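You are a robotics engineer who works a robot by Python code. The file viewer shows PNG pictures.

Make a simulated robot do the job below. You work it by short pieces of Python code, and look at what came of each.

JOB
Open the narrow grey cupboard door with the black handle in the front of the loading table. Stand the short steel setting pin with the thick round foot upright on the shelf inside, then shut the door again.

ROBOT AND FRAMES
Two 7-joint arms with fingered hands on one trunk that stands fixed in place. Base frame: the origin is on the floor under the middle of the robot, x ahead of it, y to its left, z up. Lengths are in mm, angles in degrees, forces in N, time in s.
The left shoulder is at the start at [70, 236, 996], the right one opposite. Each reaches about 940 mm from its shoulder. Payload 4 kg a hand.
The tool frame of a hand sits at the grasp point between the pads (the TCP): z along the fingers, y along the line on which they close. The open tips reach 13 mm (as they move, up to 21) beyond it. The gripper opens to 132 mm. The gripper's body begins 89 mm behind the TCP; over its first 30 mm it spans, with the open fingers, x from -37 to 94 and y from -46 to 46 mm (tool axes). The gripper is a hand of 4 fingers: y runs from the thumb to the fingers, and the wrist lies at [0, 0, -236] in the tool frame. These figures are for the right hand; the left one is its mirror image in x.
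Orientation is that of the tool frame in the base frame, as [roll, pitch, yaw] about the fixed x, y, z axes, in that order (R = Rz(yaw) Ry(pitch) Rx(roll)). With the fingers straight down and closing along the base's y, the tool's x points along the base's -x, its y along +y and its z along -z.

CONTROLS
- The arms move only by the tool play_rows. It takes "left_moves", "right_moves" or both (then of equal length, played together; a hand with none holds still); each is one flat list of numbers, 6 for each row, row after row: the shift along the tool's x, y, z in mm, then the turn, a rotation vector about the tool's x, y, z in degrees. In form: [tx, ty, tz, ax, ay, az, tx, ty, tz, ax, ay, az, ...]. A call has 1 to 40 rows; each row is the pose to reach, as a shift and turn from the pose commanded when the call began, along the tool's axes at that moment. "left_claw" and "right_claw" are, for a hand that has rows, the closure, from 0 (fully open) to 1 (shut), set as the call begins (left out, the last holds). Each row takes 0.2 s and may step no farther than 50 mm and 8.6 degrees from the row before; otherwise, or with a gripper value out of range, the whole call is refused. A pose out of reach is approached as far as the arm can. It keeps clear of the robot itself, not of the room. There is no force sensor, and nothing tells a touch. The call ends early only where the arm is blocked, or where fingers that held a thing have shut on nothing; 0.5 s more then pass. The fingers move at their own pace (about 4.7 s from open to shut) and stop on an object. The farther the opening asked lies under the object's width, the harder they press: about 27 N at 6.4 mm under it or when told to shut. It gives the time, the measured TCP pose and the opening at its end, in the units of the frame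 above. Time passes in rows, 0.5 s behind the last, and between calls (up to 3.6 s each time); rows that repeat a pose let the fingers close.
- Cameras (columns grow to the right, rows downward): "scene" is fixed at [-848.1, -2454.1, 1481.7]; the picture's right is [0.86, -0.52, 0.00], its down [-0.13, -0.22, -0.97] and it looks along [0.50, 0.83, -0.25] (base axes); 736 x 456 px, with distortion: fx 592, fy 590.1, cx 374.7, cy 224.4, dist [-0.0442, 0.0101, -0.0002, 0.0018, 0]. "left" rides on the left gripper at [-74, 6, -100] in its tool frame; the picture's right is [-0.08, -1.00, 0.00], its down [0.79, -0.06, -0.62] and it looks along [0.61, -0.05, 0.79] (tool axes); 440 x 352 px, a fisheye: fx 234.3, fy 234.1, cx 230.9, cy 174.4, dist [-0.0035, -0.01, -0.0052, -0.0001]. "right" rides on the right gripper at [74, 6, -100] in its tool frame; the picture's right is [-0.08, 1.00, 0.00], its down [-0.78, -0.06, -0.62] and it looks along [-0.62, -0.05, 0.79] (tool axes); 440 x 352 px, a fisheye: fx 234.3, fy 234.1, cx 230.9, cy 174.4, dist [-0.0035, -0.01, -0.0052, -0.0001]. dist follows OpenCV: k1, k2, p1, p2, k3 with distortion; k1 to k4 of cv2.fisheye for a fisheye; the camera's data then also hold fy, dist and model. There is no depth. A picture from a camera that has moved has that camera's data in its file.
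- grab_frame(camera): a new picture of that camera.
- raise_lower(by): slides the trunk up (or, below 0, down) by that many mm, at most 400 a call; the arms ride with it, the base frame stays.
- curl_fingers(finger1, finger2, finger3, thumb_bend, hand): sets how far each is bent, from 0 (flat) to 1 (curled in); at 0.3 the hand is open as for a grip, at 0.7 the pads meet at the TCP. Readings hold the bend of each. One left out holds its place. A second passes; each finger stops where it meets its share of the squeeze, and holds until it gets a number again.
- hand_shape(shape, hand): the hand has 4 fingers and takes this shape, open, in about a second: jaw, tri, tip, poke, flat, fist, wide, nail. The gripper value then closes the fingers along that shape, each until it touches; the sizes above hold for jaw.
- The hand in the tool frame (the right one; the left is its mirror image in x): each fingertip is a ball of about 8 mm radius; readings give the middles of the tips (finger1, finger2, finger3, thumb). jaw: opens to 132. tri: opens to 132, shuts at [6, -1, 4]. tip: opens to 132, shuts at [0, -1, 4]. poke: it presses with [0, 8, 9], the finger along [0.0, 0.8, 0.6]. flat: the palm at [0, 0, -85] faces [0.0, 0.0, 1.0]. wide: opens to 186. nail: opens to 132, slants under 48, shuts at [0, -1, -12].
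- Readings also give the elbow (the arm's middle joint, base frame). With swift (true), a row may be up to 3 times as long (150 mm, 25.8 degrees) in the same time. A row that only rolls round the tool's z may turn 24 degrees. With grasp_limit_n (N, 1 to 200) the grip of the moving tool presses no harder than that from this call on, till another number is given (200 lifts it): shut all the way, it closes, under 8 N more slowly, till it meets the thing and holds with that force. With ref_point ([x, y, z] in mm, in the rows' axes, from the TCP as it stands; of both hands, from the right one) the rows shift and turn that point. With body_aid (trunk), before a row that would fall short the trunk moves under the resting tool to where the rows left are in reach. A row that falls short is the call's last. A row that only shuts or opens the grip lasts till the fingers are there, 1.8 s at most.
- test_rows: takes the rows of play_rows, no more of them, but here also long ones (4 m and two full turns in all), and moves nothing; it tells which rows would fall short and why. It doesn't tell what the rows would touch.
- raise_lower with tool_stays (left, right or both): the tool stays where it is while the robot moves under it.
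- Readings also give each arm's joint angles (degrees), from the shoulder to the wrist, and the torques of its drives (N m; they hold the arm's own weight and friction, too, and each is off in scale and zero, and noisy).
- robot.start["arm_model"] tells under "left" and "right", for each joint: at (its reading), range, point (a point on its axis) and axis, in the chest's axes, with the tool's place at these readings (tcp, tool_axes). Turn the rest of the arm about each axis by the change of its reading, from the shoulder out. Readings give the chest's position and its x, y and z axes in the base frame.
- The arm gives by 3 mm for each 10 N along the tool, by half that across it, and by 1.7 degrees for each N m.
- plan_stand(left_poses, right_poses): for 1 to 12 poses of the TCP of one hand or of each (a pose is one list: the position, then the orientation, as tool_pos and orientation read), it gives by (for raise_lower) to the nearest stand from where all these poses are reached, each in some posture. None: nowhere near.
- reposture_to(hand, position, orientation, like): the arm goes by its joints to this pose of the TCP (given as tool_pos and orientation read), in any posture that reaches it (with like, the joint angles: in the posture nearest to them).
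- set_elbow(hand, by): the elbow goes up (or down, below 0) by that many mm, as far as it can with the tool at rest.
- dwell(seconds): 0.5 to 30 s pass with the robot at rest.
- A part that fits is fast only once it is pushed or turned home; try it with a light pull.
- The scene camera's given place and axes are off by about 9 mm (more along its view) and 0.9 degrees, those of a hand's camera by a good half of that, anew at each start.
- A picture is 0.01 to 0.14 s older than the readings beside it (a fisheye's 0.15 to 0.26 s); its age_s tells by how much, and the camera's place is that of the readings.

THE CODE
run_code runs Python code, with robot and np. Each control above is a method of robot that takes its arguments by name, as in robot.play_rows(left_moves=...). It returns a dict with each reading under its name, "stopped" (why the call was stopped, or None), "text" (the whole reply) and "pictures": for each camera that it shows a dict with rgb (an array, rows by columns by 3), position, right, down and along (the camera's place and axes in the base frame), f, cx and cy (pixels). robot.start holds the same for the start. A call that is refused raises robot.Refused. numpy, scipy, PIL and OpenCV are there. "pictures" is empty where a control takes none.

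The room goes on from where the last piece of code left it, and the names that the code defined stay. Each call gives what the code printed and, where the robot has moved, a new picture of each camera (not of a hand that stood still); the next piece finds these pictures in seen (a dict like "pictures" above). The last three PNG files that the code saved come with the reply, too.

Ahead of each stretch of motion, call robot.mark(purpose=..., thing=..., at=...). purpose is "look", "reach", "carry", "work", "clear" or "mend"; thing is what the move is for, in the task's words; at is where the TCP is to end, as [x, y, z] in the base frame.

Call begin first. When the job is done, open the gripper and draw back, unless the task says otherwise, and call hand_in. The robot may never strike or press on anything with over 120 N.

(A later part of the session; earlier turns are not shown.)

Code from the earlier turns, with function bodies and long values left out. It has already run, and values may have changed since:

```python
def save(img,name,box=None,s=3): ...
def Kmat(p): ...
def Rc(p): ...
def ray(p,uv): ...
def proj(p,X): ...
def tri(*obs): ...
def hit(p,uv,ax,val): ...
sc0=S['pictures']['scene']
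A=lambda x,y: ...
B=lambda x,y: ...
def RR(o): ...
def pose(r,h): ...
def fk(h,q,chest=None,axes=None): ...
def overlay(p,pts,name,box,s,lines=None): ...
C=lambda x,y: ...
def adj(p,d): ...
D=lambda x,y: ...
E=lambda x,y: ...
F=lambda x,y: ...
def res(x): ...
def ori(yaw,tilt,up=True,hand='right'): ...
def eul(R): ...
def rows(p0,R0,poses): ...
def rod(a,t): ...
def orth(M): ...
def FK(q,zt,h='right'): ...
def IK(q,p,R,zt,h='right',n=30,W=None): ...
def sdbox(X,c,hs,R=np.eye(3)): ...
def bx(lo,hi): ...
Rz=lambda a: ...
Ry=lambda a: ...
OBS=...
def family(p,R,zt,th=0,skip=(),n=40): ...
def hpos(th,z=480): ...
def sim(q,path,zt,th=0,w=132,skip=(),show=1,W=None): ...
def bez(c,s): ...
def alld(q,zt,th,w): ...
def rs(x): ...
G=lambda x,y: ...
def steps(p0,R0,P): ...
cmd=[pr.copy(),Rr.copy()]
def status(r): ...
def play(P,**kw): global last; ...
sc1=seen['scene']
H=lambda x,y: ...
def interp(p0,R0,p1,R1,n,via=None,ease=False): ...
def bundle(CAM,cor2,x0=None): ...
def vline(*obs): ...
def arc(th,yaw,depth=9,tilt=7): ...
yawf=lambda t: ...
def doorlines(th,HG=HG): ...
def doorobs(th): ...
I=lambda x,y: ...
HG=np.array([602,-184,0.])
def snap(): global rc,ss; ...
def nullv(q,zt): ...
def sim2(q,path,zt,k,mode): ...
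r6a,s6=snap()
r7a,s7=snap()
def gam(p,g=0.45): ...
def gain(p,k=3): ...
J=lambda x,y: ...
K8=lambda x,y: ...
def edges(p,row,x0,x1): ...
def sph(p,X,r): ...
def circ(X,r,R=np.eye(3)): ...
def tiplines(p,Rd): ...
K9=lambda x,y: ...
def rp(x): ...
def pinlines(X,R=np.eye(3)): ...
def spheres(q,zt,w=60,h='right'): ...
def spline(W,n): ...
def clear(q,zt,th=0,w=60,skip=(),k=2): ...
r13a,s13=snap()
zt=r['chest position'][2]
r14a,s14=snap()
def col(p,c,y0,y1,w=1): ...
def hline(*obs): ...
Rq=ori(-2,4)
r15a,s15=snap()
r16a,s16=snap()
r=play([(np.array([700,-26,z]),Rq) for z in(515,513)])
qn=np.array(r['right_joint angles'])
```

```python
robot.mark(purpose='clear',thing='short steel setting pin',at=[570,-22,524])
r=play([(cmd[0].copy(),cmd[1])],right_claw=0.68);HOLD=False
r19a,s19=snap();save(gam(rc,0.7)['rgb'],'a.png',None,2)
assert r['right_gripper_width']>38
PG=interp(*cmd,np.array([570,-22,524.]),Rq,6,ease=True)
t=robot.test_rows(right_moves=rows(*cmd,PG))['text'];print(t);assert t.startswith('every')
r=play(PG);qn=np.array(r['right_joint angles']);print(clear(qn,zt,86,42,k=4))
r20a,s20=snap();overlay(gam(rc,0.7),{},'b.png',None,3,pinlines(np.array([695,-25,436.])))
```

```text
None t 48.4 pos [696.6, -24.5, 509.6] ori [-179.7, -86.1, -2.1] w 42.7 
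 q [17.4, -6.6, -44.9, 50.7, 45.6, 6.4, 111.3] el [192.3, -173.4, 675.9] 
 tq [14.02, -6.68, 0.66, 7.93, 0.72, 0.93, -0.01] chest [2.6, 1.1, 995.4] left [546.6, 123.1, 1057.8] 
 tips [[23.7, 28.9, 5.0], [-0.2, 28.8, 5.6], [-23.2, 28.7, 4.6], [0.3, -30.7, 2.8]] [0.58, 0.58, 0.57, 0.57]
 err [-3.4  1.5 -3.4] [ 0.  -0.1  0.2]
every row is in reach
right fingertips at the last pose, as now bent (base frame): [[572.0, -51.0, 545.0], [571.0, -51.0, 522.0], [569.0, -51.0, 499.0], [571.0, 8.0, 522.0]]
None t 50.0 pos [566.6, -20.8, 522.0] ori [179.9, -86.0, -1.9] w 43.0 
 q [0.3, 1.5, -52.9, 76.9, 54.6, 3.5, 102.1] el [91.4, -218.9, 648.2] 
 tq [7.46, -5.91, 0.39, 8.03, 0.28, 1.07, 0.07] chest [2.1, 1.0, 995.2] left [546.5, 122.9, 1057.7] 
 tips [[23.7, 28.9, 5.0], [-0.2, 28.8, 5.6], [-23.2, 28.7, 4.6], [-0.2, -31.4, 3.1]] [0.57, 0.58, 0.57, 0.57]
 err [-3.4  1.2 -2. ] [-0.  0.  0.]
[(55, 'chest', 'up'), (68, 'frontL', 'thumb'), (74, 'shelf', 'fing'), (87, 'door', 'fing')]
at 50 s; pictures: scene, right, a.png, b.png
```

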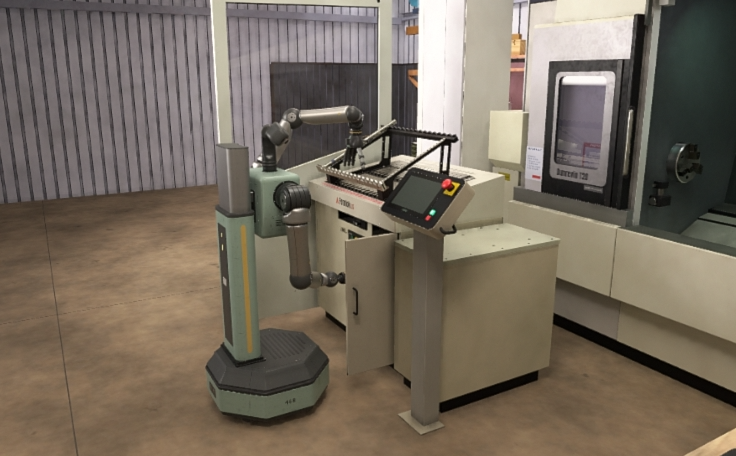

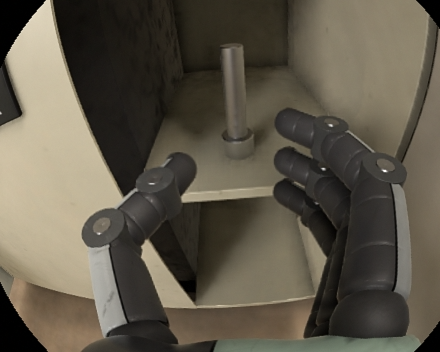

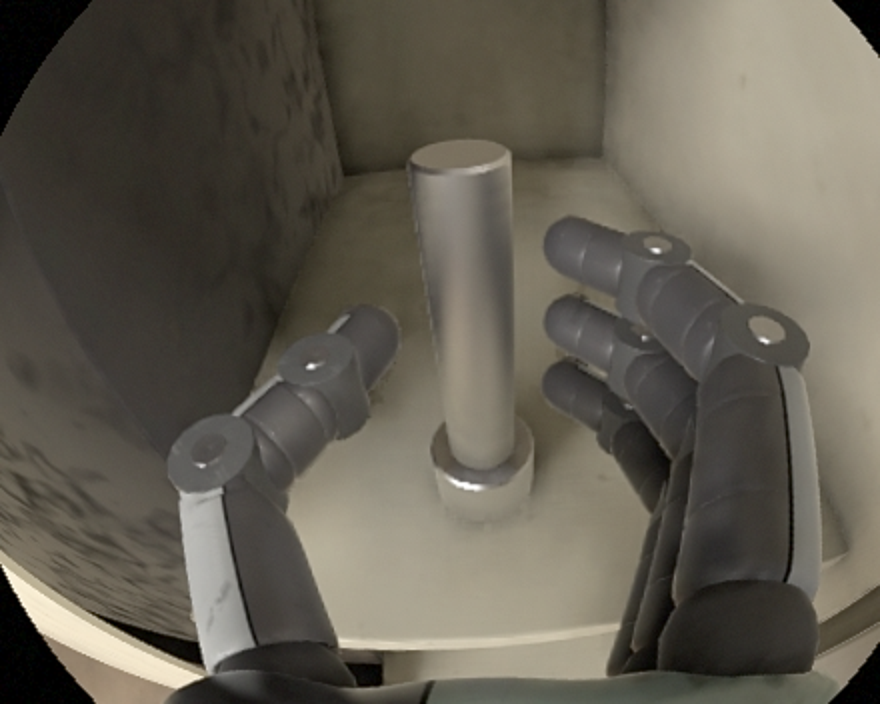

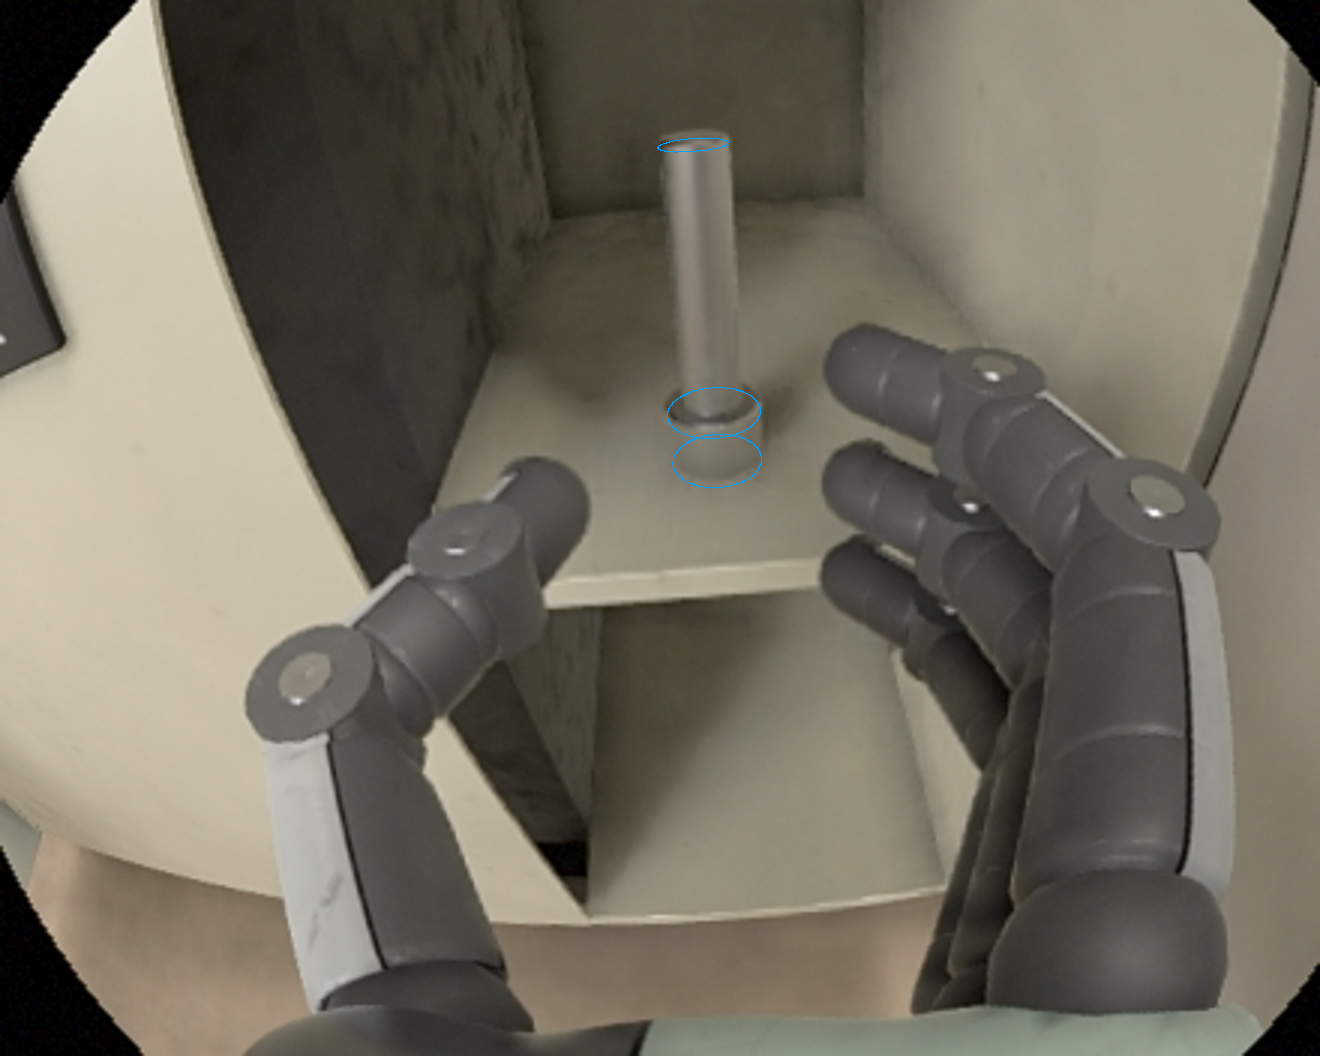

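```python
for s_ in(s6,s7,s20): print(np.asarray(s_['rgb'],float)[355:372,342:354].mean((0,2)))
OBS['column']=bx([-260,-90,200],[-70,90,1200])
TIPS=np.array([[23,29,5.3],[0,29,5.3],[-23,29,5.3],[0,-31,3.2]]);TR=np.array([8,8,8,9.])
def push(th,yaw,rad=205,z=610,tilt=6,extra=0):
    R=ori(yaw,tilt);n=Rz(th)@np.array([1.,0,0]);so=(TIPS@R.T@n+TR).max()
    return HG+Rz(th)@np.array([599.5-HG[0]-so+extra,rad,z]),R
yw=lambda t:6+t*(60-6)/90
p0,R0=push(93,yw(93));print(p0)
PH=spline([[570,-22,524,-2,4],[430,-35,540,14,6],[310,-85,565,42,8],[262,-170,595,60,8],[305,-245,612,66,7],[*p0,yw(93),6]],20)
print(steps(*cmd,PH).T)
Q=sim(qn,PH,zt,87,w=43)
ths=[90,86,81,74,66,58,50,42,34,27,20,14,9,5,2.5,1,0]
PI=[push(t,yw(t)) for t in ths]
Q2=sim(Q[-1],PI,zt,ths,w=43,skip=('door',),show=2)
print(robot.test_rows(right_moves=rows(*cmd,PH+PI))['text'])
```

```text
[101.4 100.3  99.4  99.5  94.7  79.   69.7  67.3  66.5  66.7  67.   66.7]
[99.5 98.  97.4 96.9 95.6 90.7 92.7 89.2 88.4 88.3 88.7 88.9]
[104.6 102.7 102.3 102.2  98.1  90.   92.9  89.7  88.5  89.3  89.3  89. ]
[ 398.9 -225.   610. ]
[[11.  21.6 31.5 32.2 30.7 29.3 29.7 29.4 28.1 26.  26.4 31.3 31.6 29.6 41.5 35.7 26.4 33.7 27.3 15.3]
 [ 0.9  1.9  3.2  3.8  4.2  4.7  5.6  6.2  6.4  6.   5.7  5.8  5.1  3.7  3.2  1.9  0.4  1.3  1.6  1.1]]
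0 [559. -22. 525.] [ -1.   3. -53.  79.  54.   3. 102.] 0.0 [  86. -226.  648.] [(59, 'chest', 'up'), (72, 'frontL', 'thumb')]
1 [538. -23. 527.] [ -3.   6. -55.  83.  54.   2. 101.] 0.0 [  71. -243.  648.] [(68, 'chest', 'up'), (83, 'door', 'fing')]
2 [506. -25. 530.] [ -6.  10. -57.  90.  54.   2. 100.] 0.0 [  50. -270.  650.] [(76, 'door', 'fing'), (82, 'chest', 'up')]
3 [474. -28. 534.] [ -9.  15. -59.  96.  52.   2. 100.] 0.0 [  32. -301.  657.] [(66, 'door', 'palm'), (78, 'handle', 'palm')]
4 [444. -33. 538.] [-12.  21. -61. 101.  51.   3. 100.] 0.0 [  18. -333.  666.] [(52, 'door', 'palm'), (67, 'handle', 'palm')]
5 [416. -38. 542.] [-14.  27. -63. 106.  49.   3. 100.] 0.0 [   8. -366.  680.] [(40, 'door', 'palm'), (61, 'handle', 'fing')]
6 [387. -45. 547.] [-15.  34. -64. 110.  46.   5. 102.] 0.0 [   4. -403.  699.] [(32, 'door', 'palm'), (49, 'handle', 'fing')]
7 [360. -55. 552.] [-16.  41. -65. 114.  43.   7. 104.] 0.0 [   5. -441.  723.] [(22, 'door', 'fing'), (41, 'handle', 'fing')]
8 [335. -67. 557.] [-17.  48. -67. 117.  40.   9. 106.] 0.0 [  11. -475.  751.] [(10, 'door', 'fing'), (41, 'handle', 'fing')]
9 [314. -81. 563.] [-17.  55. -67. 119.  37.  13. 108.] 0.0 [  19. -504.  781.] [(10, 'door', 'fing'), (42, 'handle', 'fing')]
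10 [296. -99. 571.] [-16.  62. -68. 121.  34.  17. 111.] 0.0 [  29. -528.  812.] [(10, 'door', 'fing'), (43, 'handle', 'fing')]
11 [ 278. -123.  580.] [-16.  69. -68. 121.  32.  23. 114.] 0.0 [  40. -549.  849.] [(17, 'door', 'fing'), (53, 'handle', 'fing')]
12 [ 265. -150.  589.] [-16.  76. -68. 121.  30.  29. 116.] 0.0 [  51. -564.  884.] [(22, 'door', 'fing'), (58, 'handle', 'fing')]
13 [ 263. -178.  597.] [-15.  81. -67. 120.  29.  35. 120.] 0.0 [  60. -573.  913.] [(27, 'door', 'fing'), (61, 'handle', 'fing')]
14 [ 277. -217.  606.] [-14.  85. -65. 117.  29.  42. 126.] 0.0 [  69. -578.  937.] [(46, 'door', 'fing'), (53, 'handle', 'fing')]
15 [ 299. -244.  612.] [-12.  86. -63. 112.  29.  47. 131.] 0.0 [  75. -580.  945.] [(54, 'handle', 'fing'), (68, 'door', 'thumb')]
16 [ 326. -245.  612.] [ -9.  85. -61. 111.  26.  46. 133.] 0.0 [  76. -578.  935.] [(49, 'handle', 'fing'), (53, 'door', 'thumb')]
17 [ 359. -240.  611.] [ -6.  82. -58. 109.  22.  45. 135.] 0.0 [  79. -574.  919.] [(41, 'door', 'thumb'), (50, 'handle', 'fing')]
18 [ 385. -231.  611.] [ -3.  79. -57. 108.  20.  42. 136.] 0.0 [  82. -570.  904.] [(31, 'door', 'thumb'), (54, 'handle', 'thumb')]
19 [ 399. -225.  610.] [ -2.  77. -56. 108.  18.  40. 136.] 0.0 [  84. -568.  894.] [(23, 'door', 'thumb'), (54, 'handle', 'thumb')]
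0 [ 397. -214.  610.] [ -3.  77. -57. 110.  20.  37. 135.] 0.0 [  82. -567.  891.] [(53, 'handle', 'thumb'), (81, 'door', 'palm')]
2 [ 395. -180.  610.] [ -5.  74. -58. 115.  23.  28. 131.] 0.0 [  76. -561.  873.] [(53, 'handle', 'thumb'), (83, 'door', 'palm')]
4 [ 404. -124.  610.] [ -6.  64. -59. 120.  27.  13. 123.] 0.0 [  67. -536.  822.] [(53, 'handle', 'thumb'), (85, 'door', 'palm')]
6 [431. -69. 610.] [ -6.  50. -60. 121.  31.  -0. 114.] 0.0 [  61. -485.  754.] [(53, 'handle', 'thumb'), (86, 'door', 'palm')]
8 [472. -25. 610.] [ -4.  35. -61. 116.  37.  -8. 104.] 0.0 [  66. -410.  695.] [(53, 'handle', 'thumb'), (86, 'door', 'palm')]
10 [516.   3. 610.] [ -1.  22. -60. 108.  42. -12.  98.] 0.0 [  80. -339.  664.] [(53, 'handle', 'thumb'), (86, 'door', 'palm')]
12 [551.  15. 610.] [  1.  13. -58. 101.  47. -13.  95.] 0.0 [  96. -286.  653.] [(53, 'handle', 'thumb'), (58, 'frontL', 'thumb')]
14 [572.  20. 610.] [  3.   8. -57.  96.  49. -12.  94.] 0.0 [ 108. -257.  651.] [(35, 'frontL', 'thumb'), (53, 'handle', 'thumb')]
16 [581.  21. 610.] [  4.   6. -57.  94.  50. -12.  93.] 0.0 [ 113. -246.  651.] [(28, 'frontL', 'thumb'), (53, 'handle', 'thumb')]
every row is in reach
right fingertips at the last pose, as now bent (base frame): [[588.0, -7.0, 631.0], [585.0, -7.0, 608.0], [583.0, -7.0, 585.0], [577.0, 52.0, 608.0]]
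at 50 s; pictures: scene
```

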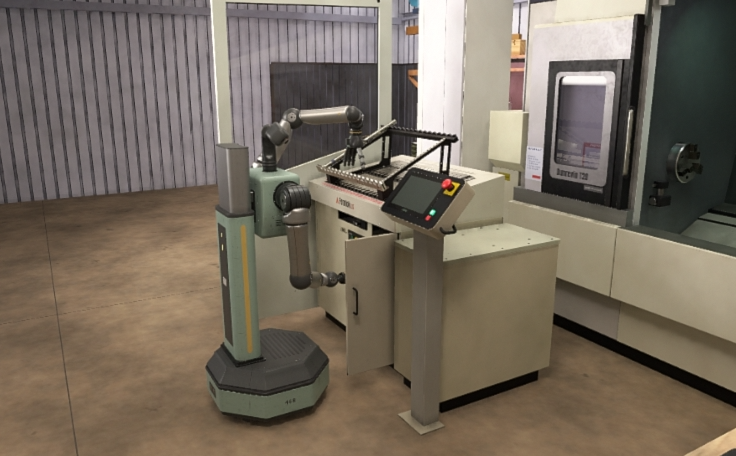

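```python
yw=lambda t:6+t*(50-6)/90
pu=lambda t,**k:push(t,yw(t),rad=208,z=588,tilt=4,**k)
p0,R0=pu(92);print(p0)
PH=spline([[570,-22,524,-2,4],[420,-22,524,10,4],[295,-62,530,34,4],[250,-160,555,48,4],[300,-238,582,53,4],[*p0,yw(92),4]],19)
print(steps(*cmd,PH).T)
Q=sim(qn,PH,zt,87,w=43)
ths=[89,86,82,76,69,61,53,45,37,29,22,16,11,7,4,2,0.8,0]
PI=[pu(t) for t in ths]
Q2=sim(Q[-1],PI,zt,ths,w=43,skip=('door',),show=2)
print(robot.test_rows(right_moves=rows(*cmd,PH+PI))['text'])
```

```text
[ 395.3 -225.5  588. ]
[[12.2 24.  34.9 35.6 33.7 32.7 33.5 32.5 29.2 25.4 33.2 37.5 34.3 42.  42.3 29.3 36.2 28.9 15.7]
 [ 0.5  1.3  2.4  3.1  3.6  4.2  5.6  6.2  6.   5.   4.8  4.3  3.2  2.7  1.9  0.2  0.5  0.8  0.6]]
0 [558. -22. 524.] [ -1.   2. -53.  78.  55.   3. 102.] 0.0 [  85. -224.  649.] [(58, 'chest', 'up'), (73, 'frontL', 'thumb')]
1 [534. -22. 524.] [ -3.   5. -55.  82.  55.   4. 101.] 0.0 [  69. -237.  648.] [(65, 'chest', 'up'), (85, 'door', 'fing')]
2 [499. -22. 524.] [ -7.   8. -57.  87.  56.   5. 101.] 0.0 [  46. -258.  650.] [(75, 'chest', 'up'), (80, 'door', 'fing')]
3 [463. -22. 524.] [-10.  12. -60.  91.  56.   6. 100.] 0.0 [  25. -281.  654.] [(76, 'door', 'fing'), (87, 'chest', 'up')]
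4 [430. -22. 524.] [-13.  16. -62.  95.  55.   8. 100.] 0.0 [   9. -305.  661.] [(68, 'door', 'palm'), (84, 'handle', 'fing')]
5 [397. -23. 524.] [-15.  21. -64.  98.  54.  10. 101.] 0.0 [  -4. -332.  670.] [(65, 'door', 'fing'), (77, 'handle', 'fing')]
6 [364. -30. 525.] [-17.  27. -66. 102.  52.  12. 102.] 0.0 [ -12. -368.  685.] [(53, 'door', 'fing'), (72, 'handle', 'fing')]
7 [333. -40. 527.] [-18.  34. -68. 105.  50.  15. 103.] 0.0 [ -13. -405.  704.] [(45, 'door', 'fing'), (72, 'handle', 'fing')]
8 [307. -54. 529.] [-19.  41. -70. 108.  47.  18. 105.] 0.0 [ -10. -439.  726.] [(43, 'door', 'fing'), (73, 'handle', 'fing')]
9 [287. -69. 531.] [-19.  47. -71. 109.  45.  21. 107.] 0.0 [  -4. -466.  747.] [(41, 'door', 'fing'), (72, 'handle', 'fing')]
10 [269. -96. 538.] [-19.  54. -71. 111.  43.  25. 110.] 0.0 [   4. -496.  776.] [(39, 'door', 'fing'), (73, 'handle', 'fing')]
11 [ 255. -130.  547.] [-20.  61. -71. 112.  43.  30. 114.] 0.0 [  13. -523.  810.] [(37, 'door', 'fing'), (71, 'handle', 'fing')]
12 [ 250. -163.  556.] [-20.  67. -71. 112.  43.  34. 118.] 0.0 [  23. -542.  839.] [(40, 'door', 'fing'), (71, 'handle', 'fing')]
13 [ 262. -201.  568.] [-20.  73. -69. 111.  43.  38. 124.] 0.0 [  37. -558.  869.] [(48, 'door', 'fing'), (56, 'handle', 'fing')]
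14 [ 287. -233.  579.] [-18.  77. -66. 110.  43.  41. 130.] 0.0 [  49. -566.  891.] [(45, 'handle', 'fing'), (63, 'door', 'thumb')]
15 [ 316. -238.  584.] [-15.  77. -64. 109.  41.  40. 133.] 0.0 [  56. -567.  892.] [(34, 'handle', 'fing'), (45, 'door', 'thumb')]
16 [ 352. -235.  587.] [-11.  76. -62. 108.  37.  38. 135.] 0.0 [  63. -565.  885.] [(32, 'door', 'thumb'), (32, 'handle', 'fing')]
17 [ 380. -230.  588.] [ -8.  74. -61. 108.  34.  35. 135.] 0.0 [  68. -561.  875.] [(24, 'door', 'thumb'), (31, 'handle', 'thumb')]
18 [ 395. -225.  588.] [ -7.  73. -60. 107.  32.  34. 136.] 0.0 [  71. -559.  868.] [(19, 'door', 'thumb'), (32, 'handle', 'thumb')]
0 [ 393. -214.  588.] [ -7.  72. -61. 109.  32.  31. 134.] 0.0 [  69. -557.  863.] [(32, 'handle', 'thumb'), (74, 'door', 'palm')]
2 [ 392. -187.  588.] [ -8.  69. -62. 112.  34.  25. 130.] 0.0 [  64. -549.  846.] [(31, 'handle', 'thumb'), (76, 'door', 'palm')]
4 [ 397. -137.  588.] [ -9.  61. -63. 116.  36.  15. 122.] 0.0 [  56. -525.  804.] [(31, 'handle', 'thumb'), (81, 'door', 'palm')]
6 [420. -79. 588.] [ -8.  48. -64. 116.  38.   5. 112.] 0.0 [  51. -473.  743.] [(31, 'handle', 'thumb'), (85, 'door', 'palm')]
8 [460. -31. 588.] [ -5.  33. -64. 111.  42.  -2. 105.] 0.0 [  58. -403.  692.] [(31, 'handle', 'thumb'), (86, 'door', 'palm')]
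10 [508.   2. 588.] [ -1.  21. -62. 103.  46.  -6. 100.] 0.0 [  78. -333.  662.] [(31, 'handle', 'thumb'), (86, 'door', 'palm')]
12 [545.  17. 588.] [  2.  13. -60.  96.  48.  -7.  98.] 0.0 [  96. -285.  653.] [(31, 'handle', 'thumb'), (63, 'frontL', 'thumb')]
14 [568.  22. 588.] [  4.   8. -59.  91.  50.  -7.  98.] 0.0 [ 109. -257.  651.] [(31, 'handle', 'thumb'), (38, 'frontL', 'thumb')]
16 [579.  24. 588.] [  5.   6. -58.  89.  51.  -7.  98.] 0.1 [ 115. -245.  651.] [(27, 'frontL', 'thumb'), (31, 'handle', 'thumb')]
17 [582.  24. 588.] [  5.   6. -58.  88.  51.  -7.  98.] 0.0 [ 117. -242.  651.] [(25, 'frontL', 'thumb'), (31, 'handle', 'thumb')]
every row is in reach
right fingertips at the last pose, as now bent (base frame): [[588.0, -4.0, 609.0], [586.0, -4.0, 586.0], [585.0, -4.0, 563.0], [578.0, 55.0, 586.0]]
at 50 s; pictures: scene
```

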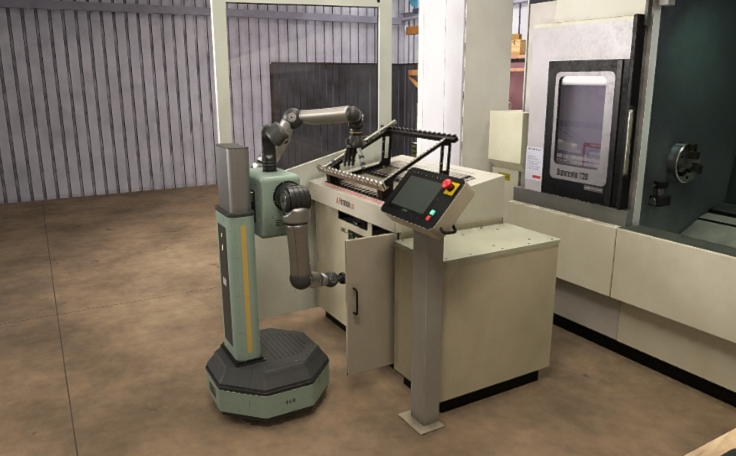

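```python
robot.mark(purpose='reach',thing='narrow grey cupboard door',at=[float(v) for v in p0])
r=play(PH);qn=np.array(r['right_joint angles']);print(clear(qn,zt,87,42,k=4))
r21a,s21=snap();overlay(rc,{},'a.png',None,2,doorlines(87,HG))
PI=[pu(t,extra=5*max(0,1-t/20)) for t in ths]
print(steps(*cmd,PI).T,robot.test_rows(right_moves=rows(*cmd,PI))['text'])
```

```text
None t 54.1 pos [393.0, -226.6, 585.8] ori [-178.9, -85.8, 49.9] w 43.0 
 q [-7.7, 73.2, -59.4, 107.6, 31.6, 34.0, 135.2] el [70.0, -560.4, 868.5] 
 tq [4.2, 13.02, 4.8, 4.73, 1.39, 0.63, 0.02] chest [2.4, -1.7, 995.2] left [547.1, 120.9, 1057.0] 
 tips [[23.7, 28.9, 5.0], [-0.2, 28.8, 5.6], [-23.2, 28.7, 4.6], [-0.2, -31.4, 3.1]] [0.57, 0.58, 0.57, 0.57]
 err [-2.3 -1.1 -2.2] [-0.1  0.2  0. ]
[(20, 'door', 'thumb'), (32, 'handle', 'thumb'), (145, 'cab', 'fing'), (167, 'post', 'palm')]
[[11.6 11.6 15.5 23.3 27.2 31.1 31.2 31.2 31.3 31.3 27.4 24.1 18.1 14.5 10.9  7.3  4.4  2.9]
 [ 1.5  1.5  2.   2.9  3.4  3.9  3.9  3.9  3.9  3.9  3.4  2.9  2.4  2.   1.5  1.   0.6  0.4]] every row is in reach
right fingertips at the last pose, as now bent (base frame): [[593.0, -4.0, 609.0], [591.0, -4.0, 586.0], [590.0, -4.0, 563.0], [583.0, 55.0, 586.0]]
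at 54 s; pictures: scene, right, a.png
```

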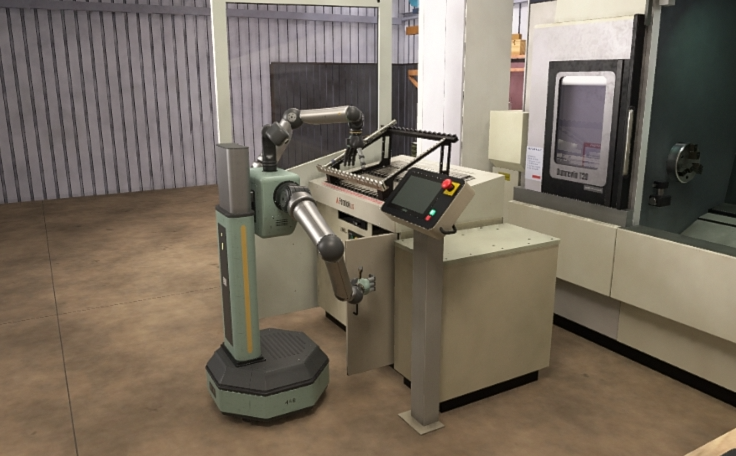

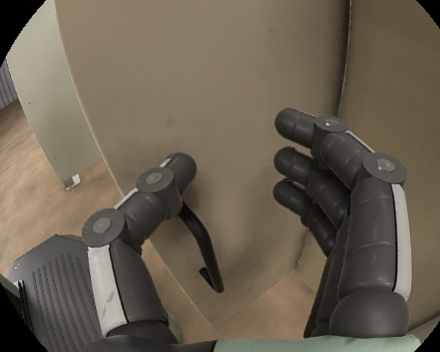

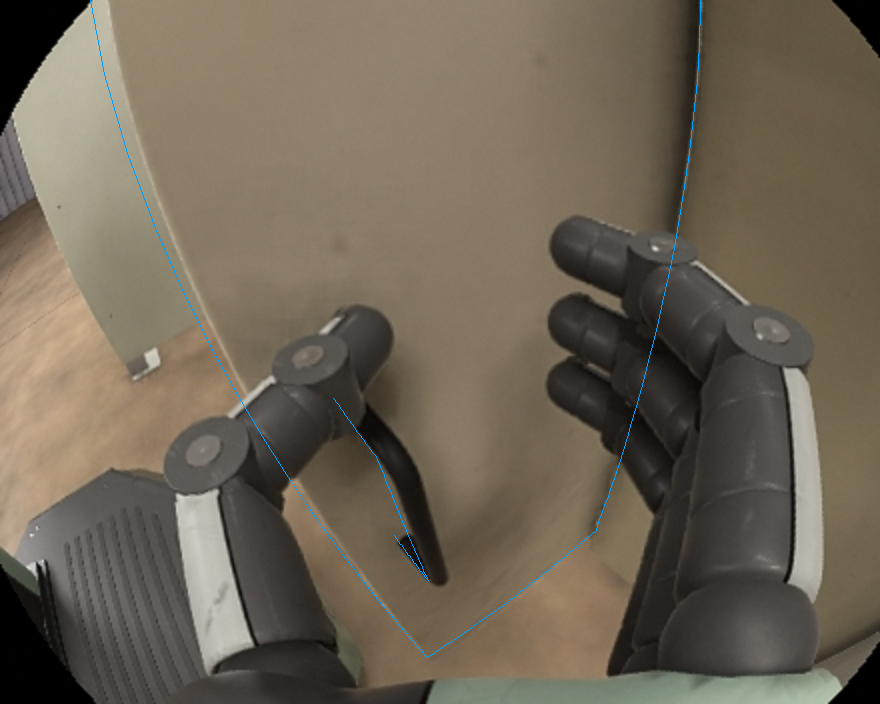

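```python
robot.mark(purpose='work',thing='narrow grey cupboard door',at=[float(v) for v in PI[-1][0]])
r=play(PI);qn=np.array(r['right_joint angles']);R22=r
r22a,s22=snap();overlay(rc,{},'a.png',None,3,doorlines(0,HG))
im=np.hstack([np.asarray(sc1['rgb'])[255:365,350:405],np.asarray(s22['rgb'])[255:365,350:405]]);save(im,'b.png',None,9)
t,R=pose(r,'right');print([t+R@np.array(f) for f in r['right_fingertips']])
```

```text
None t 58.1 pos [580.7, 23.6, 586.0] ori [-178.7, -86.1, 4.7] w 43.1 
 q [4.7, 5.5, -58.1, 88.1, 51.0, -6.7, 97.6] el [111.3, -243.5, 649.8] 
 tq [10.14, -6.2, 2.55, 7.91, 0.21, 1.0, 0.04] chest [3.4, 1.0, 995.4] left [546.2, 122.0, 1057.8] 
 tips [[22.7, 27.4, 4.2], [-0.2, 28.8, 5.6], [-23.2, 28.7, 4.6], [0.6, -29.9, 3.3]] [0.58, 0.58, 0.57, 0.57]
 err [-5.9 -0.4 -2. ] [ 0.1 -0.1 -0. ]
[array([589.3,  -3.1, 608.3]), array([589.3,  -4.5, 585.4]), array([586.7,  -4.6, 562.5]), array([580.9,  53.7, 586.4])]
at 58 s; pictures: scene, right, a.png, b.png
```

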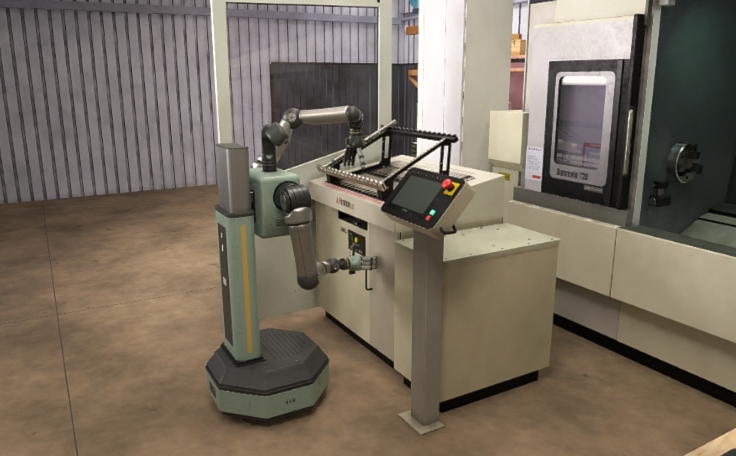

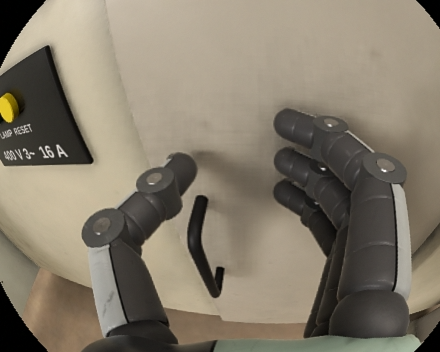

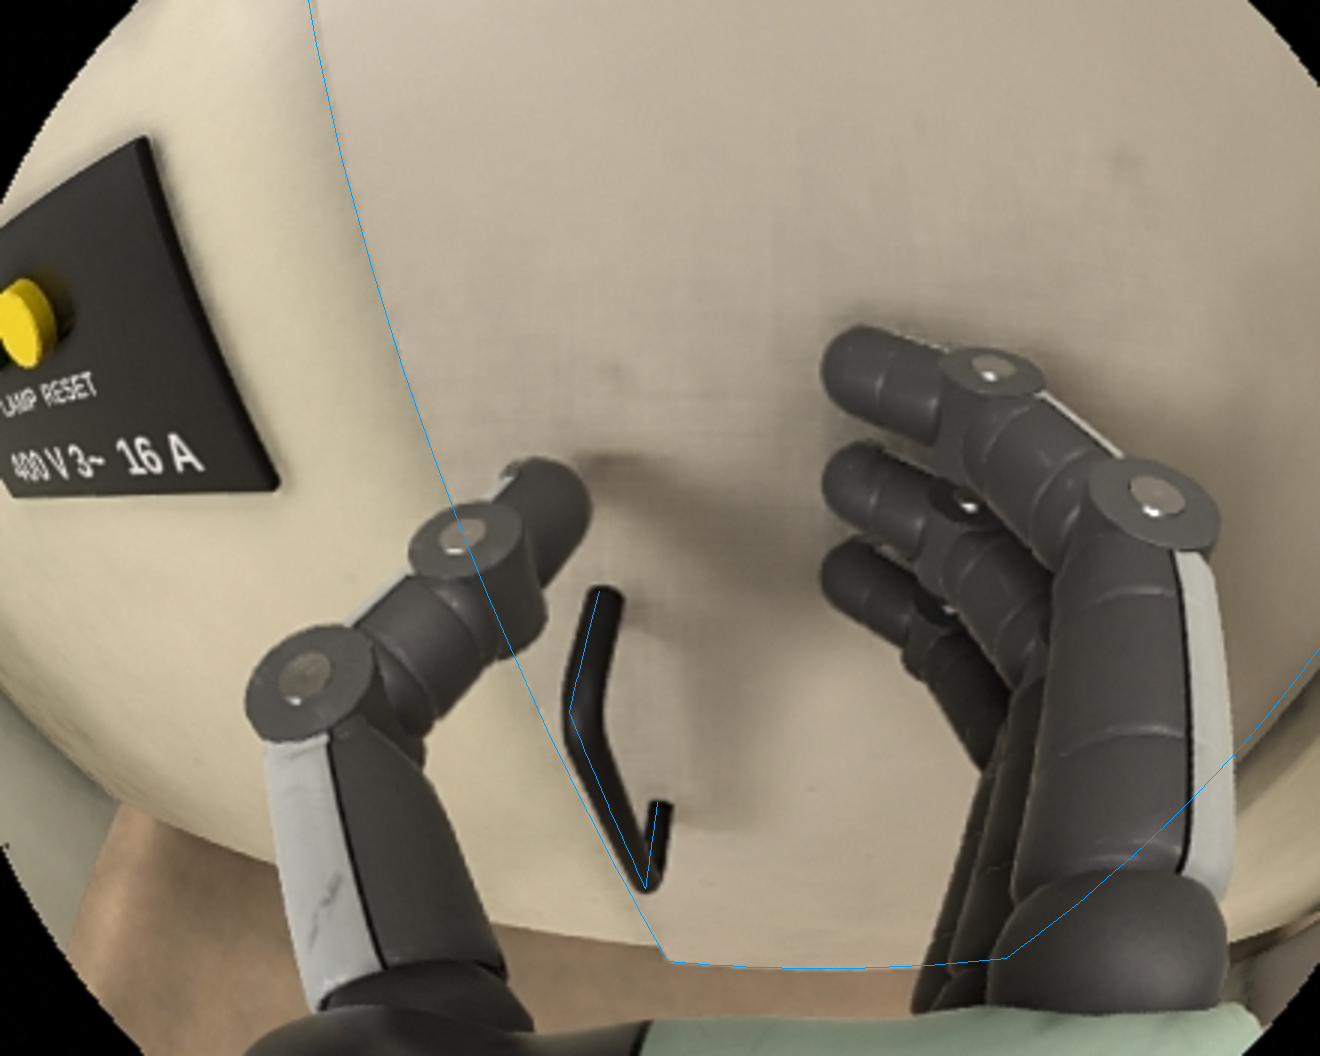

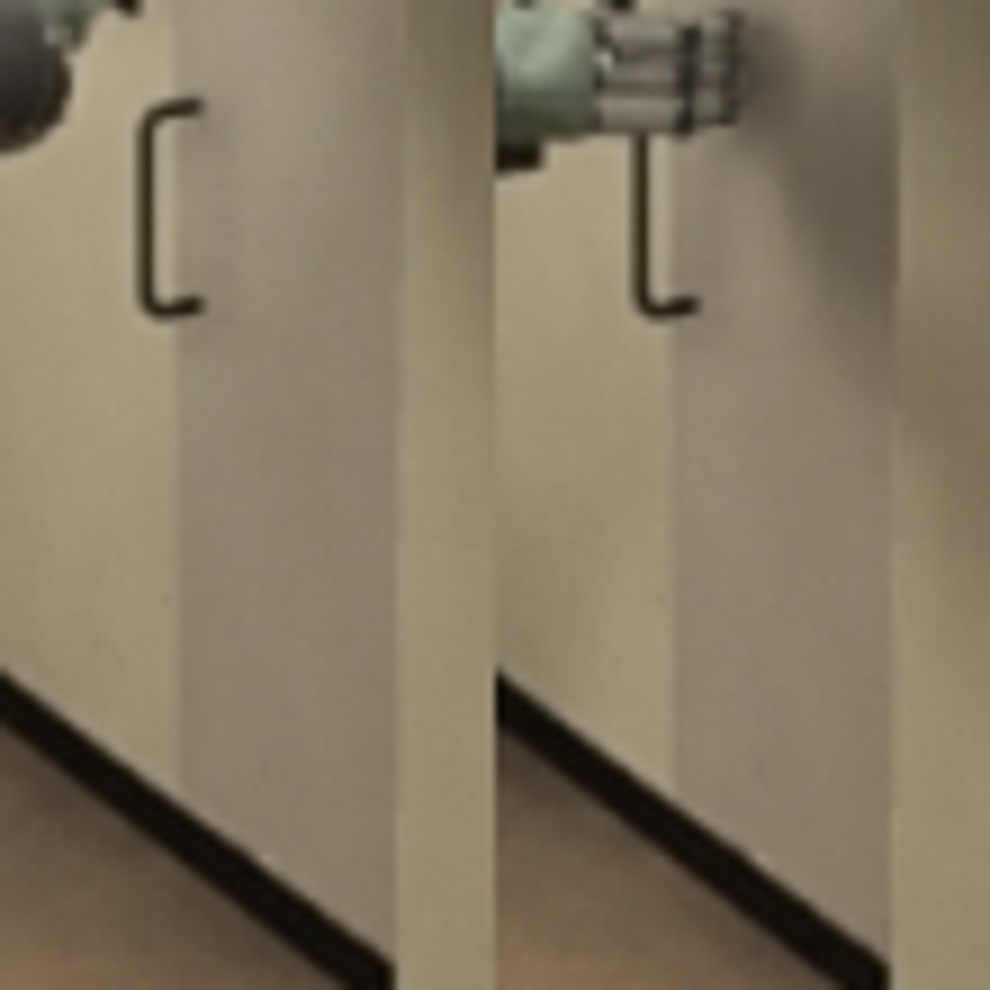

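```python
def hx(p):
    g=np.asarray(p['rgb'],float)[274:286,362:370].mean((0,2));w=np.clip(g[:2].mean()*0.9-g,0,None);return (w*np.arange(362,370)).sum()/w.sum()
print(hx(sc0),hx(sc1),hx(s22))
assert abs(hx(s22)-hx(sc0))<0.25
robot.mark(purpose='clear',thing='narrow grey cupboard door',at=[450,-50,595])
PJ=interp(*cmd,np.array([450,-50,595.]),ori(20,4),10,via=[cmd[0]-cmd[1][:,2]*80],ease=True)
t=robot.test_rows(right_moves=rows(*cmd,PJ))['text'];print(t);assert t.startswith('every')
r=play(PJ,right_claw=0.0)
r23a,s23=snap();print(hx(s23));overlay(rc,{},'a.png',None,2,doorlines(0,HG))
```

```text
365.6450082549281 365.6466512263649 365.6463452058999
every row is in reach
right fingertips at the last pose, as now bent (base frame): [[461.0, -74.0, 616.0], [461.0, -76.0, 593.0], [460.0, -76.0, 570.0], [439.0, -21.0, 593.0]]
None t 60.5 pos [445.9, -50.1, 592.5] ori [178.6, -85.9, 21.5] w 132.0 
 q [-8.1, 34.0, -63.7, 114.1, 46.9, -2.3, 101.9] el [40.3, -406.4, 692.4] 
 tq [3.4, 1.34, 2.58, 8.12, 0.43, 1.05, 0.05] chest [1.4, -1.6, 995.3] left [546.1, 120.8, 1059.2] 
 tips [[22.9, 74.6, 4.4], [-0.4, 73.7, 5.0], [-23.0, 73.9, 5.3], [0.6, -75.5, 4.5]] [0.29, 0.3, 0.3, 0.3]
 err [-4.1 -0.1 -2.5] [-0.1  0.1  0.1]
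365.6123755672234
at 61 s; pictures: scene, right, a.png
```

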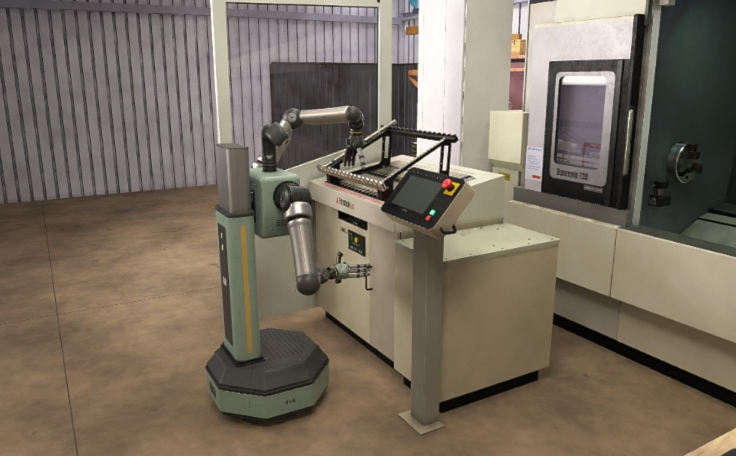

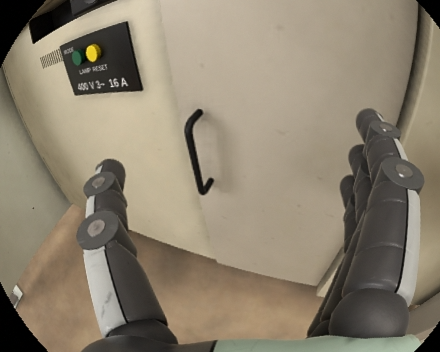

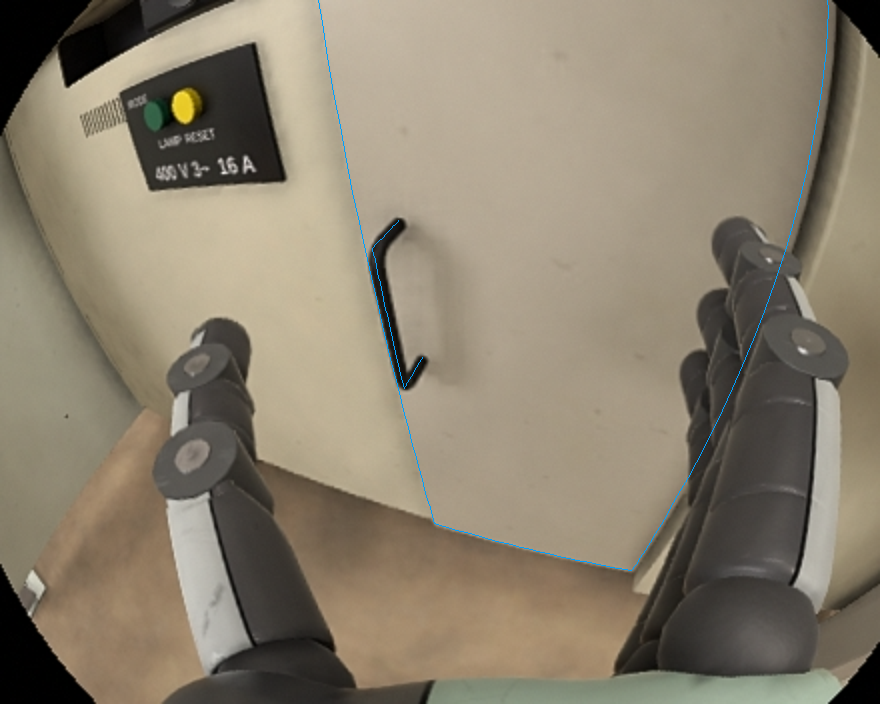

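Request:
hand_in()

```text
Handed in.
```

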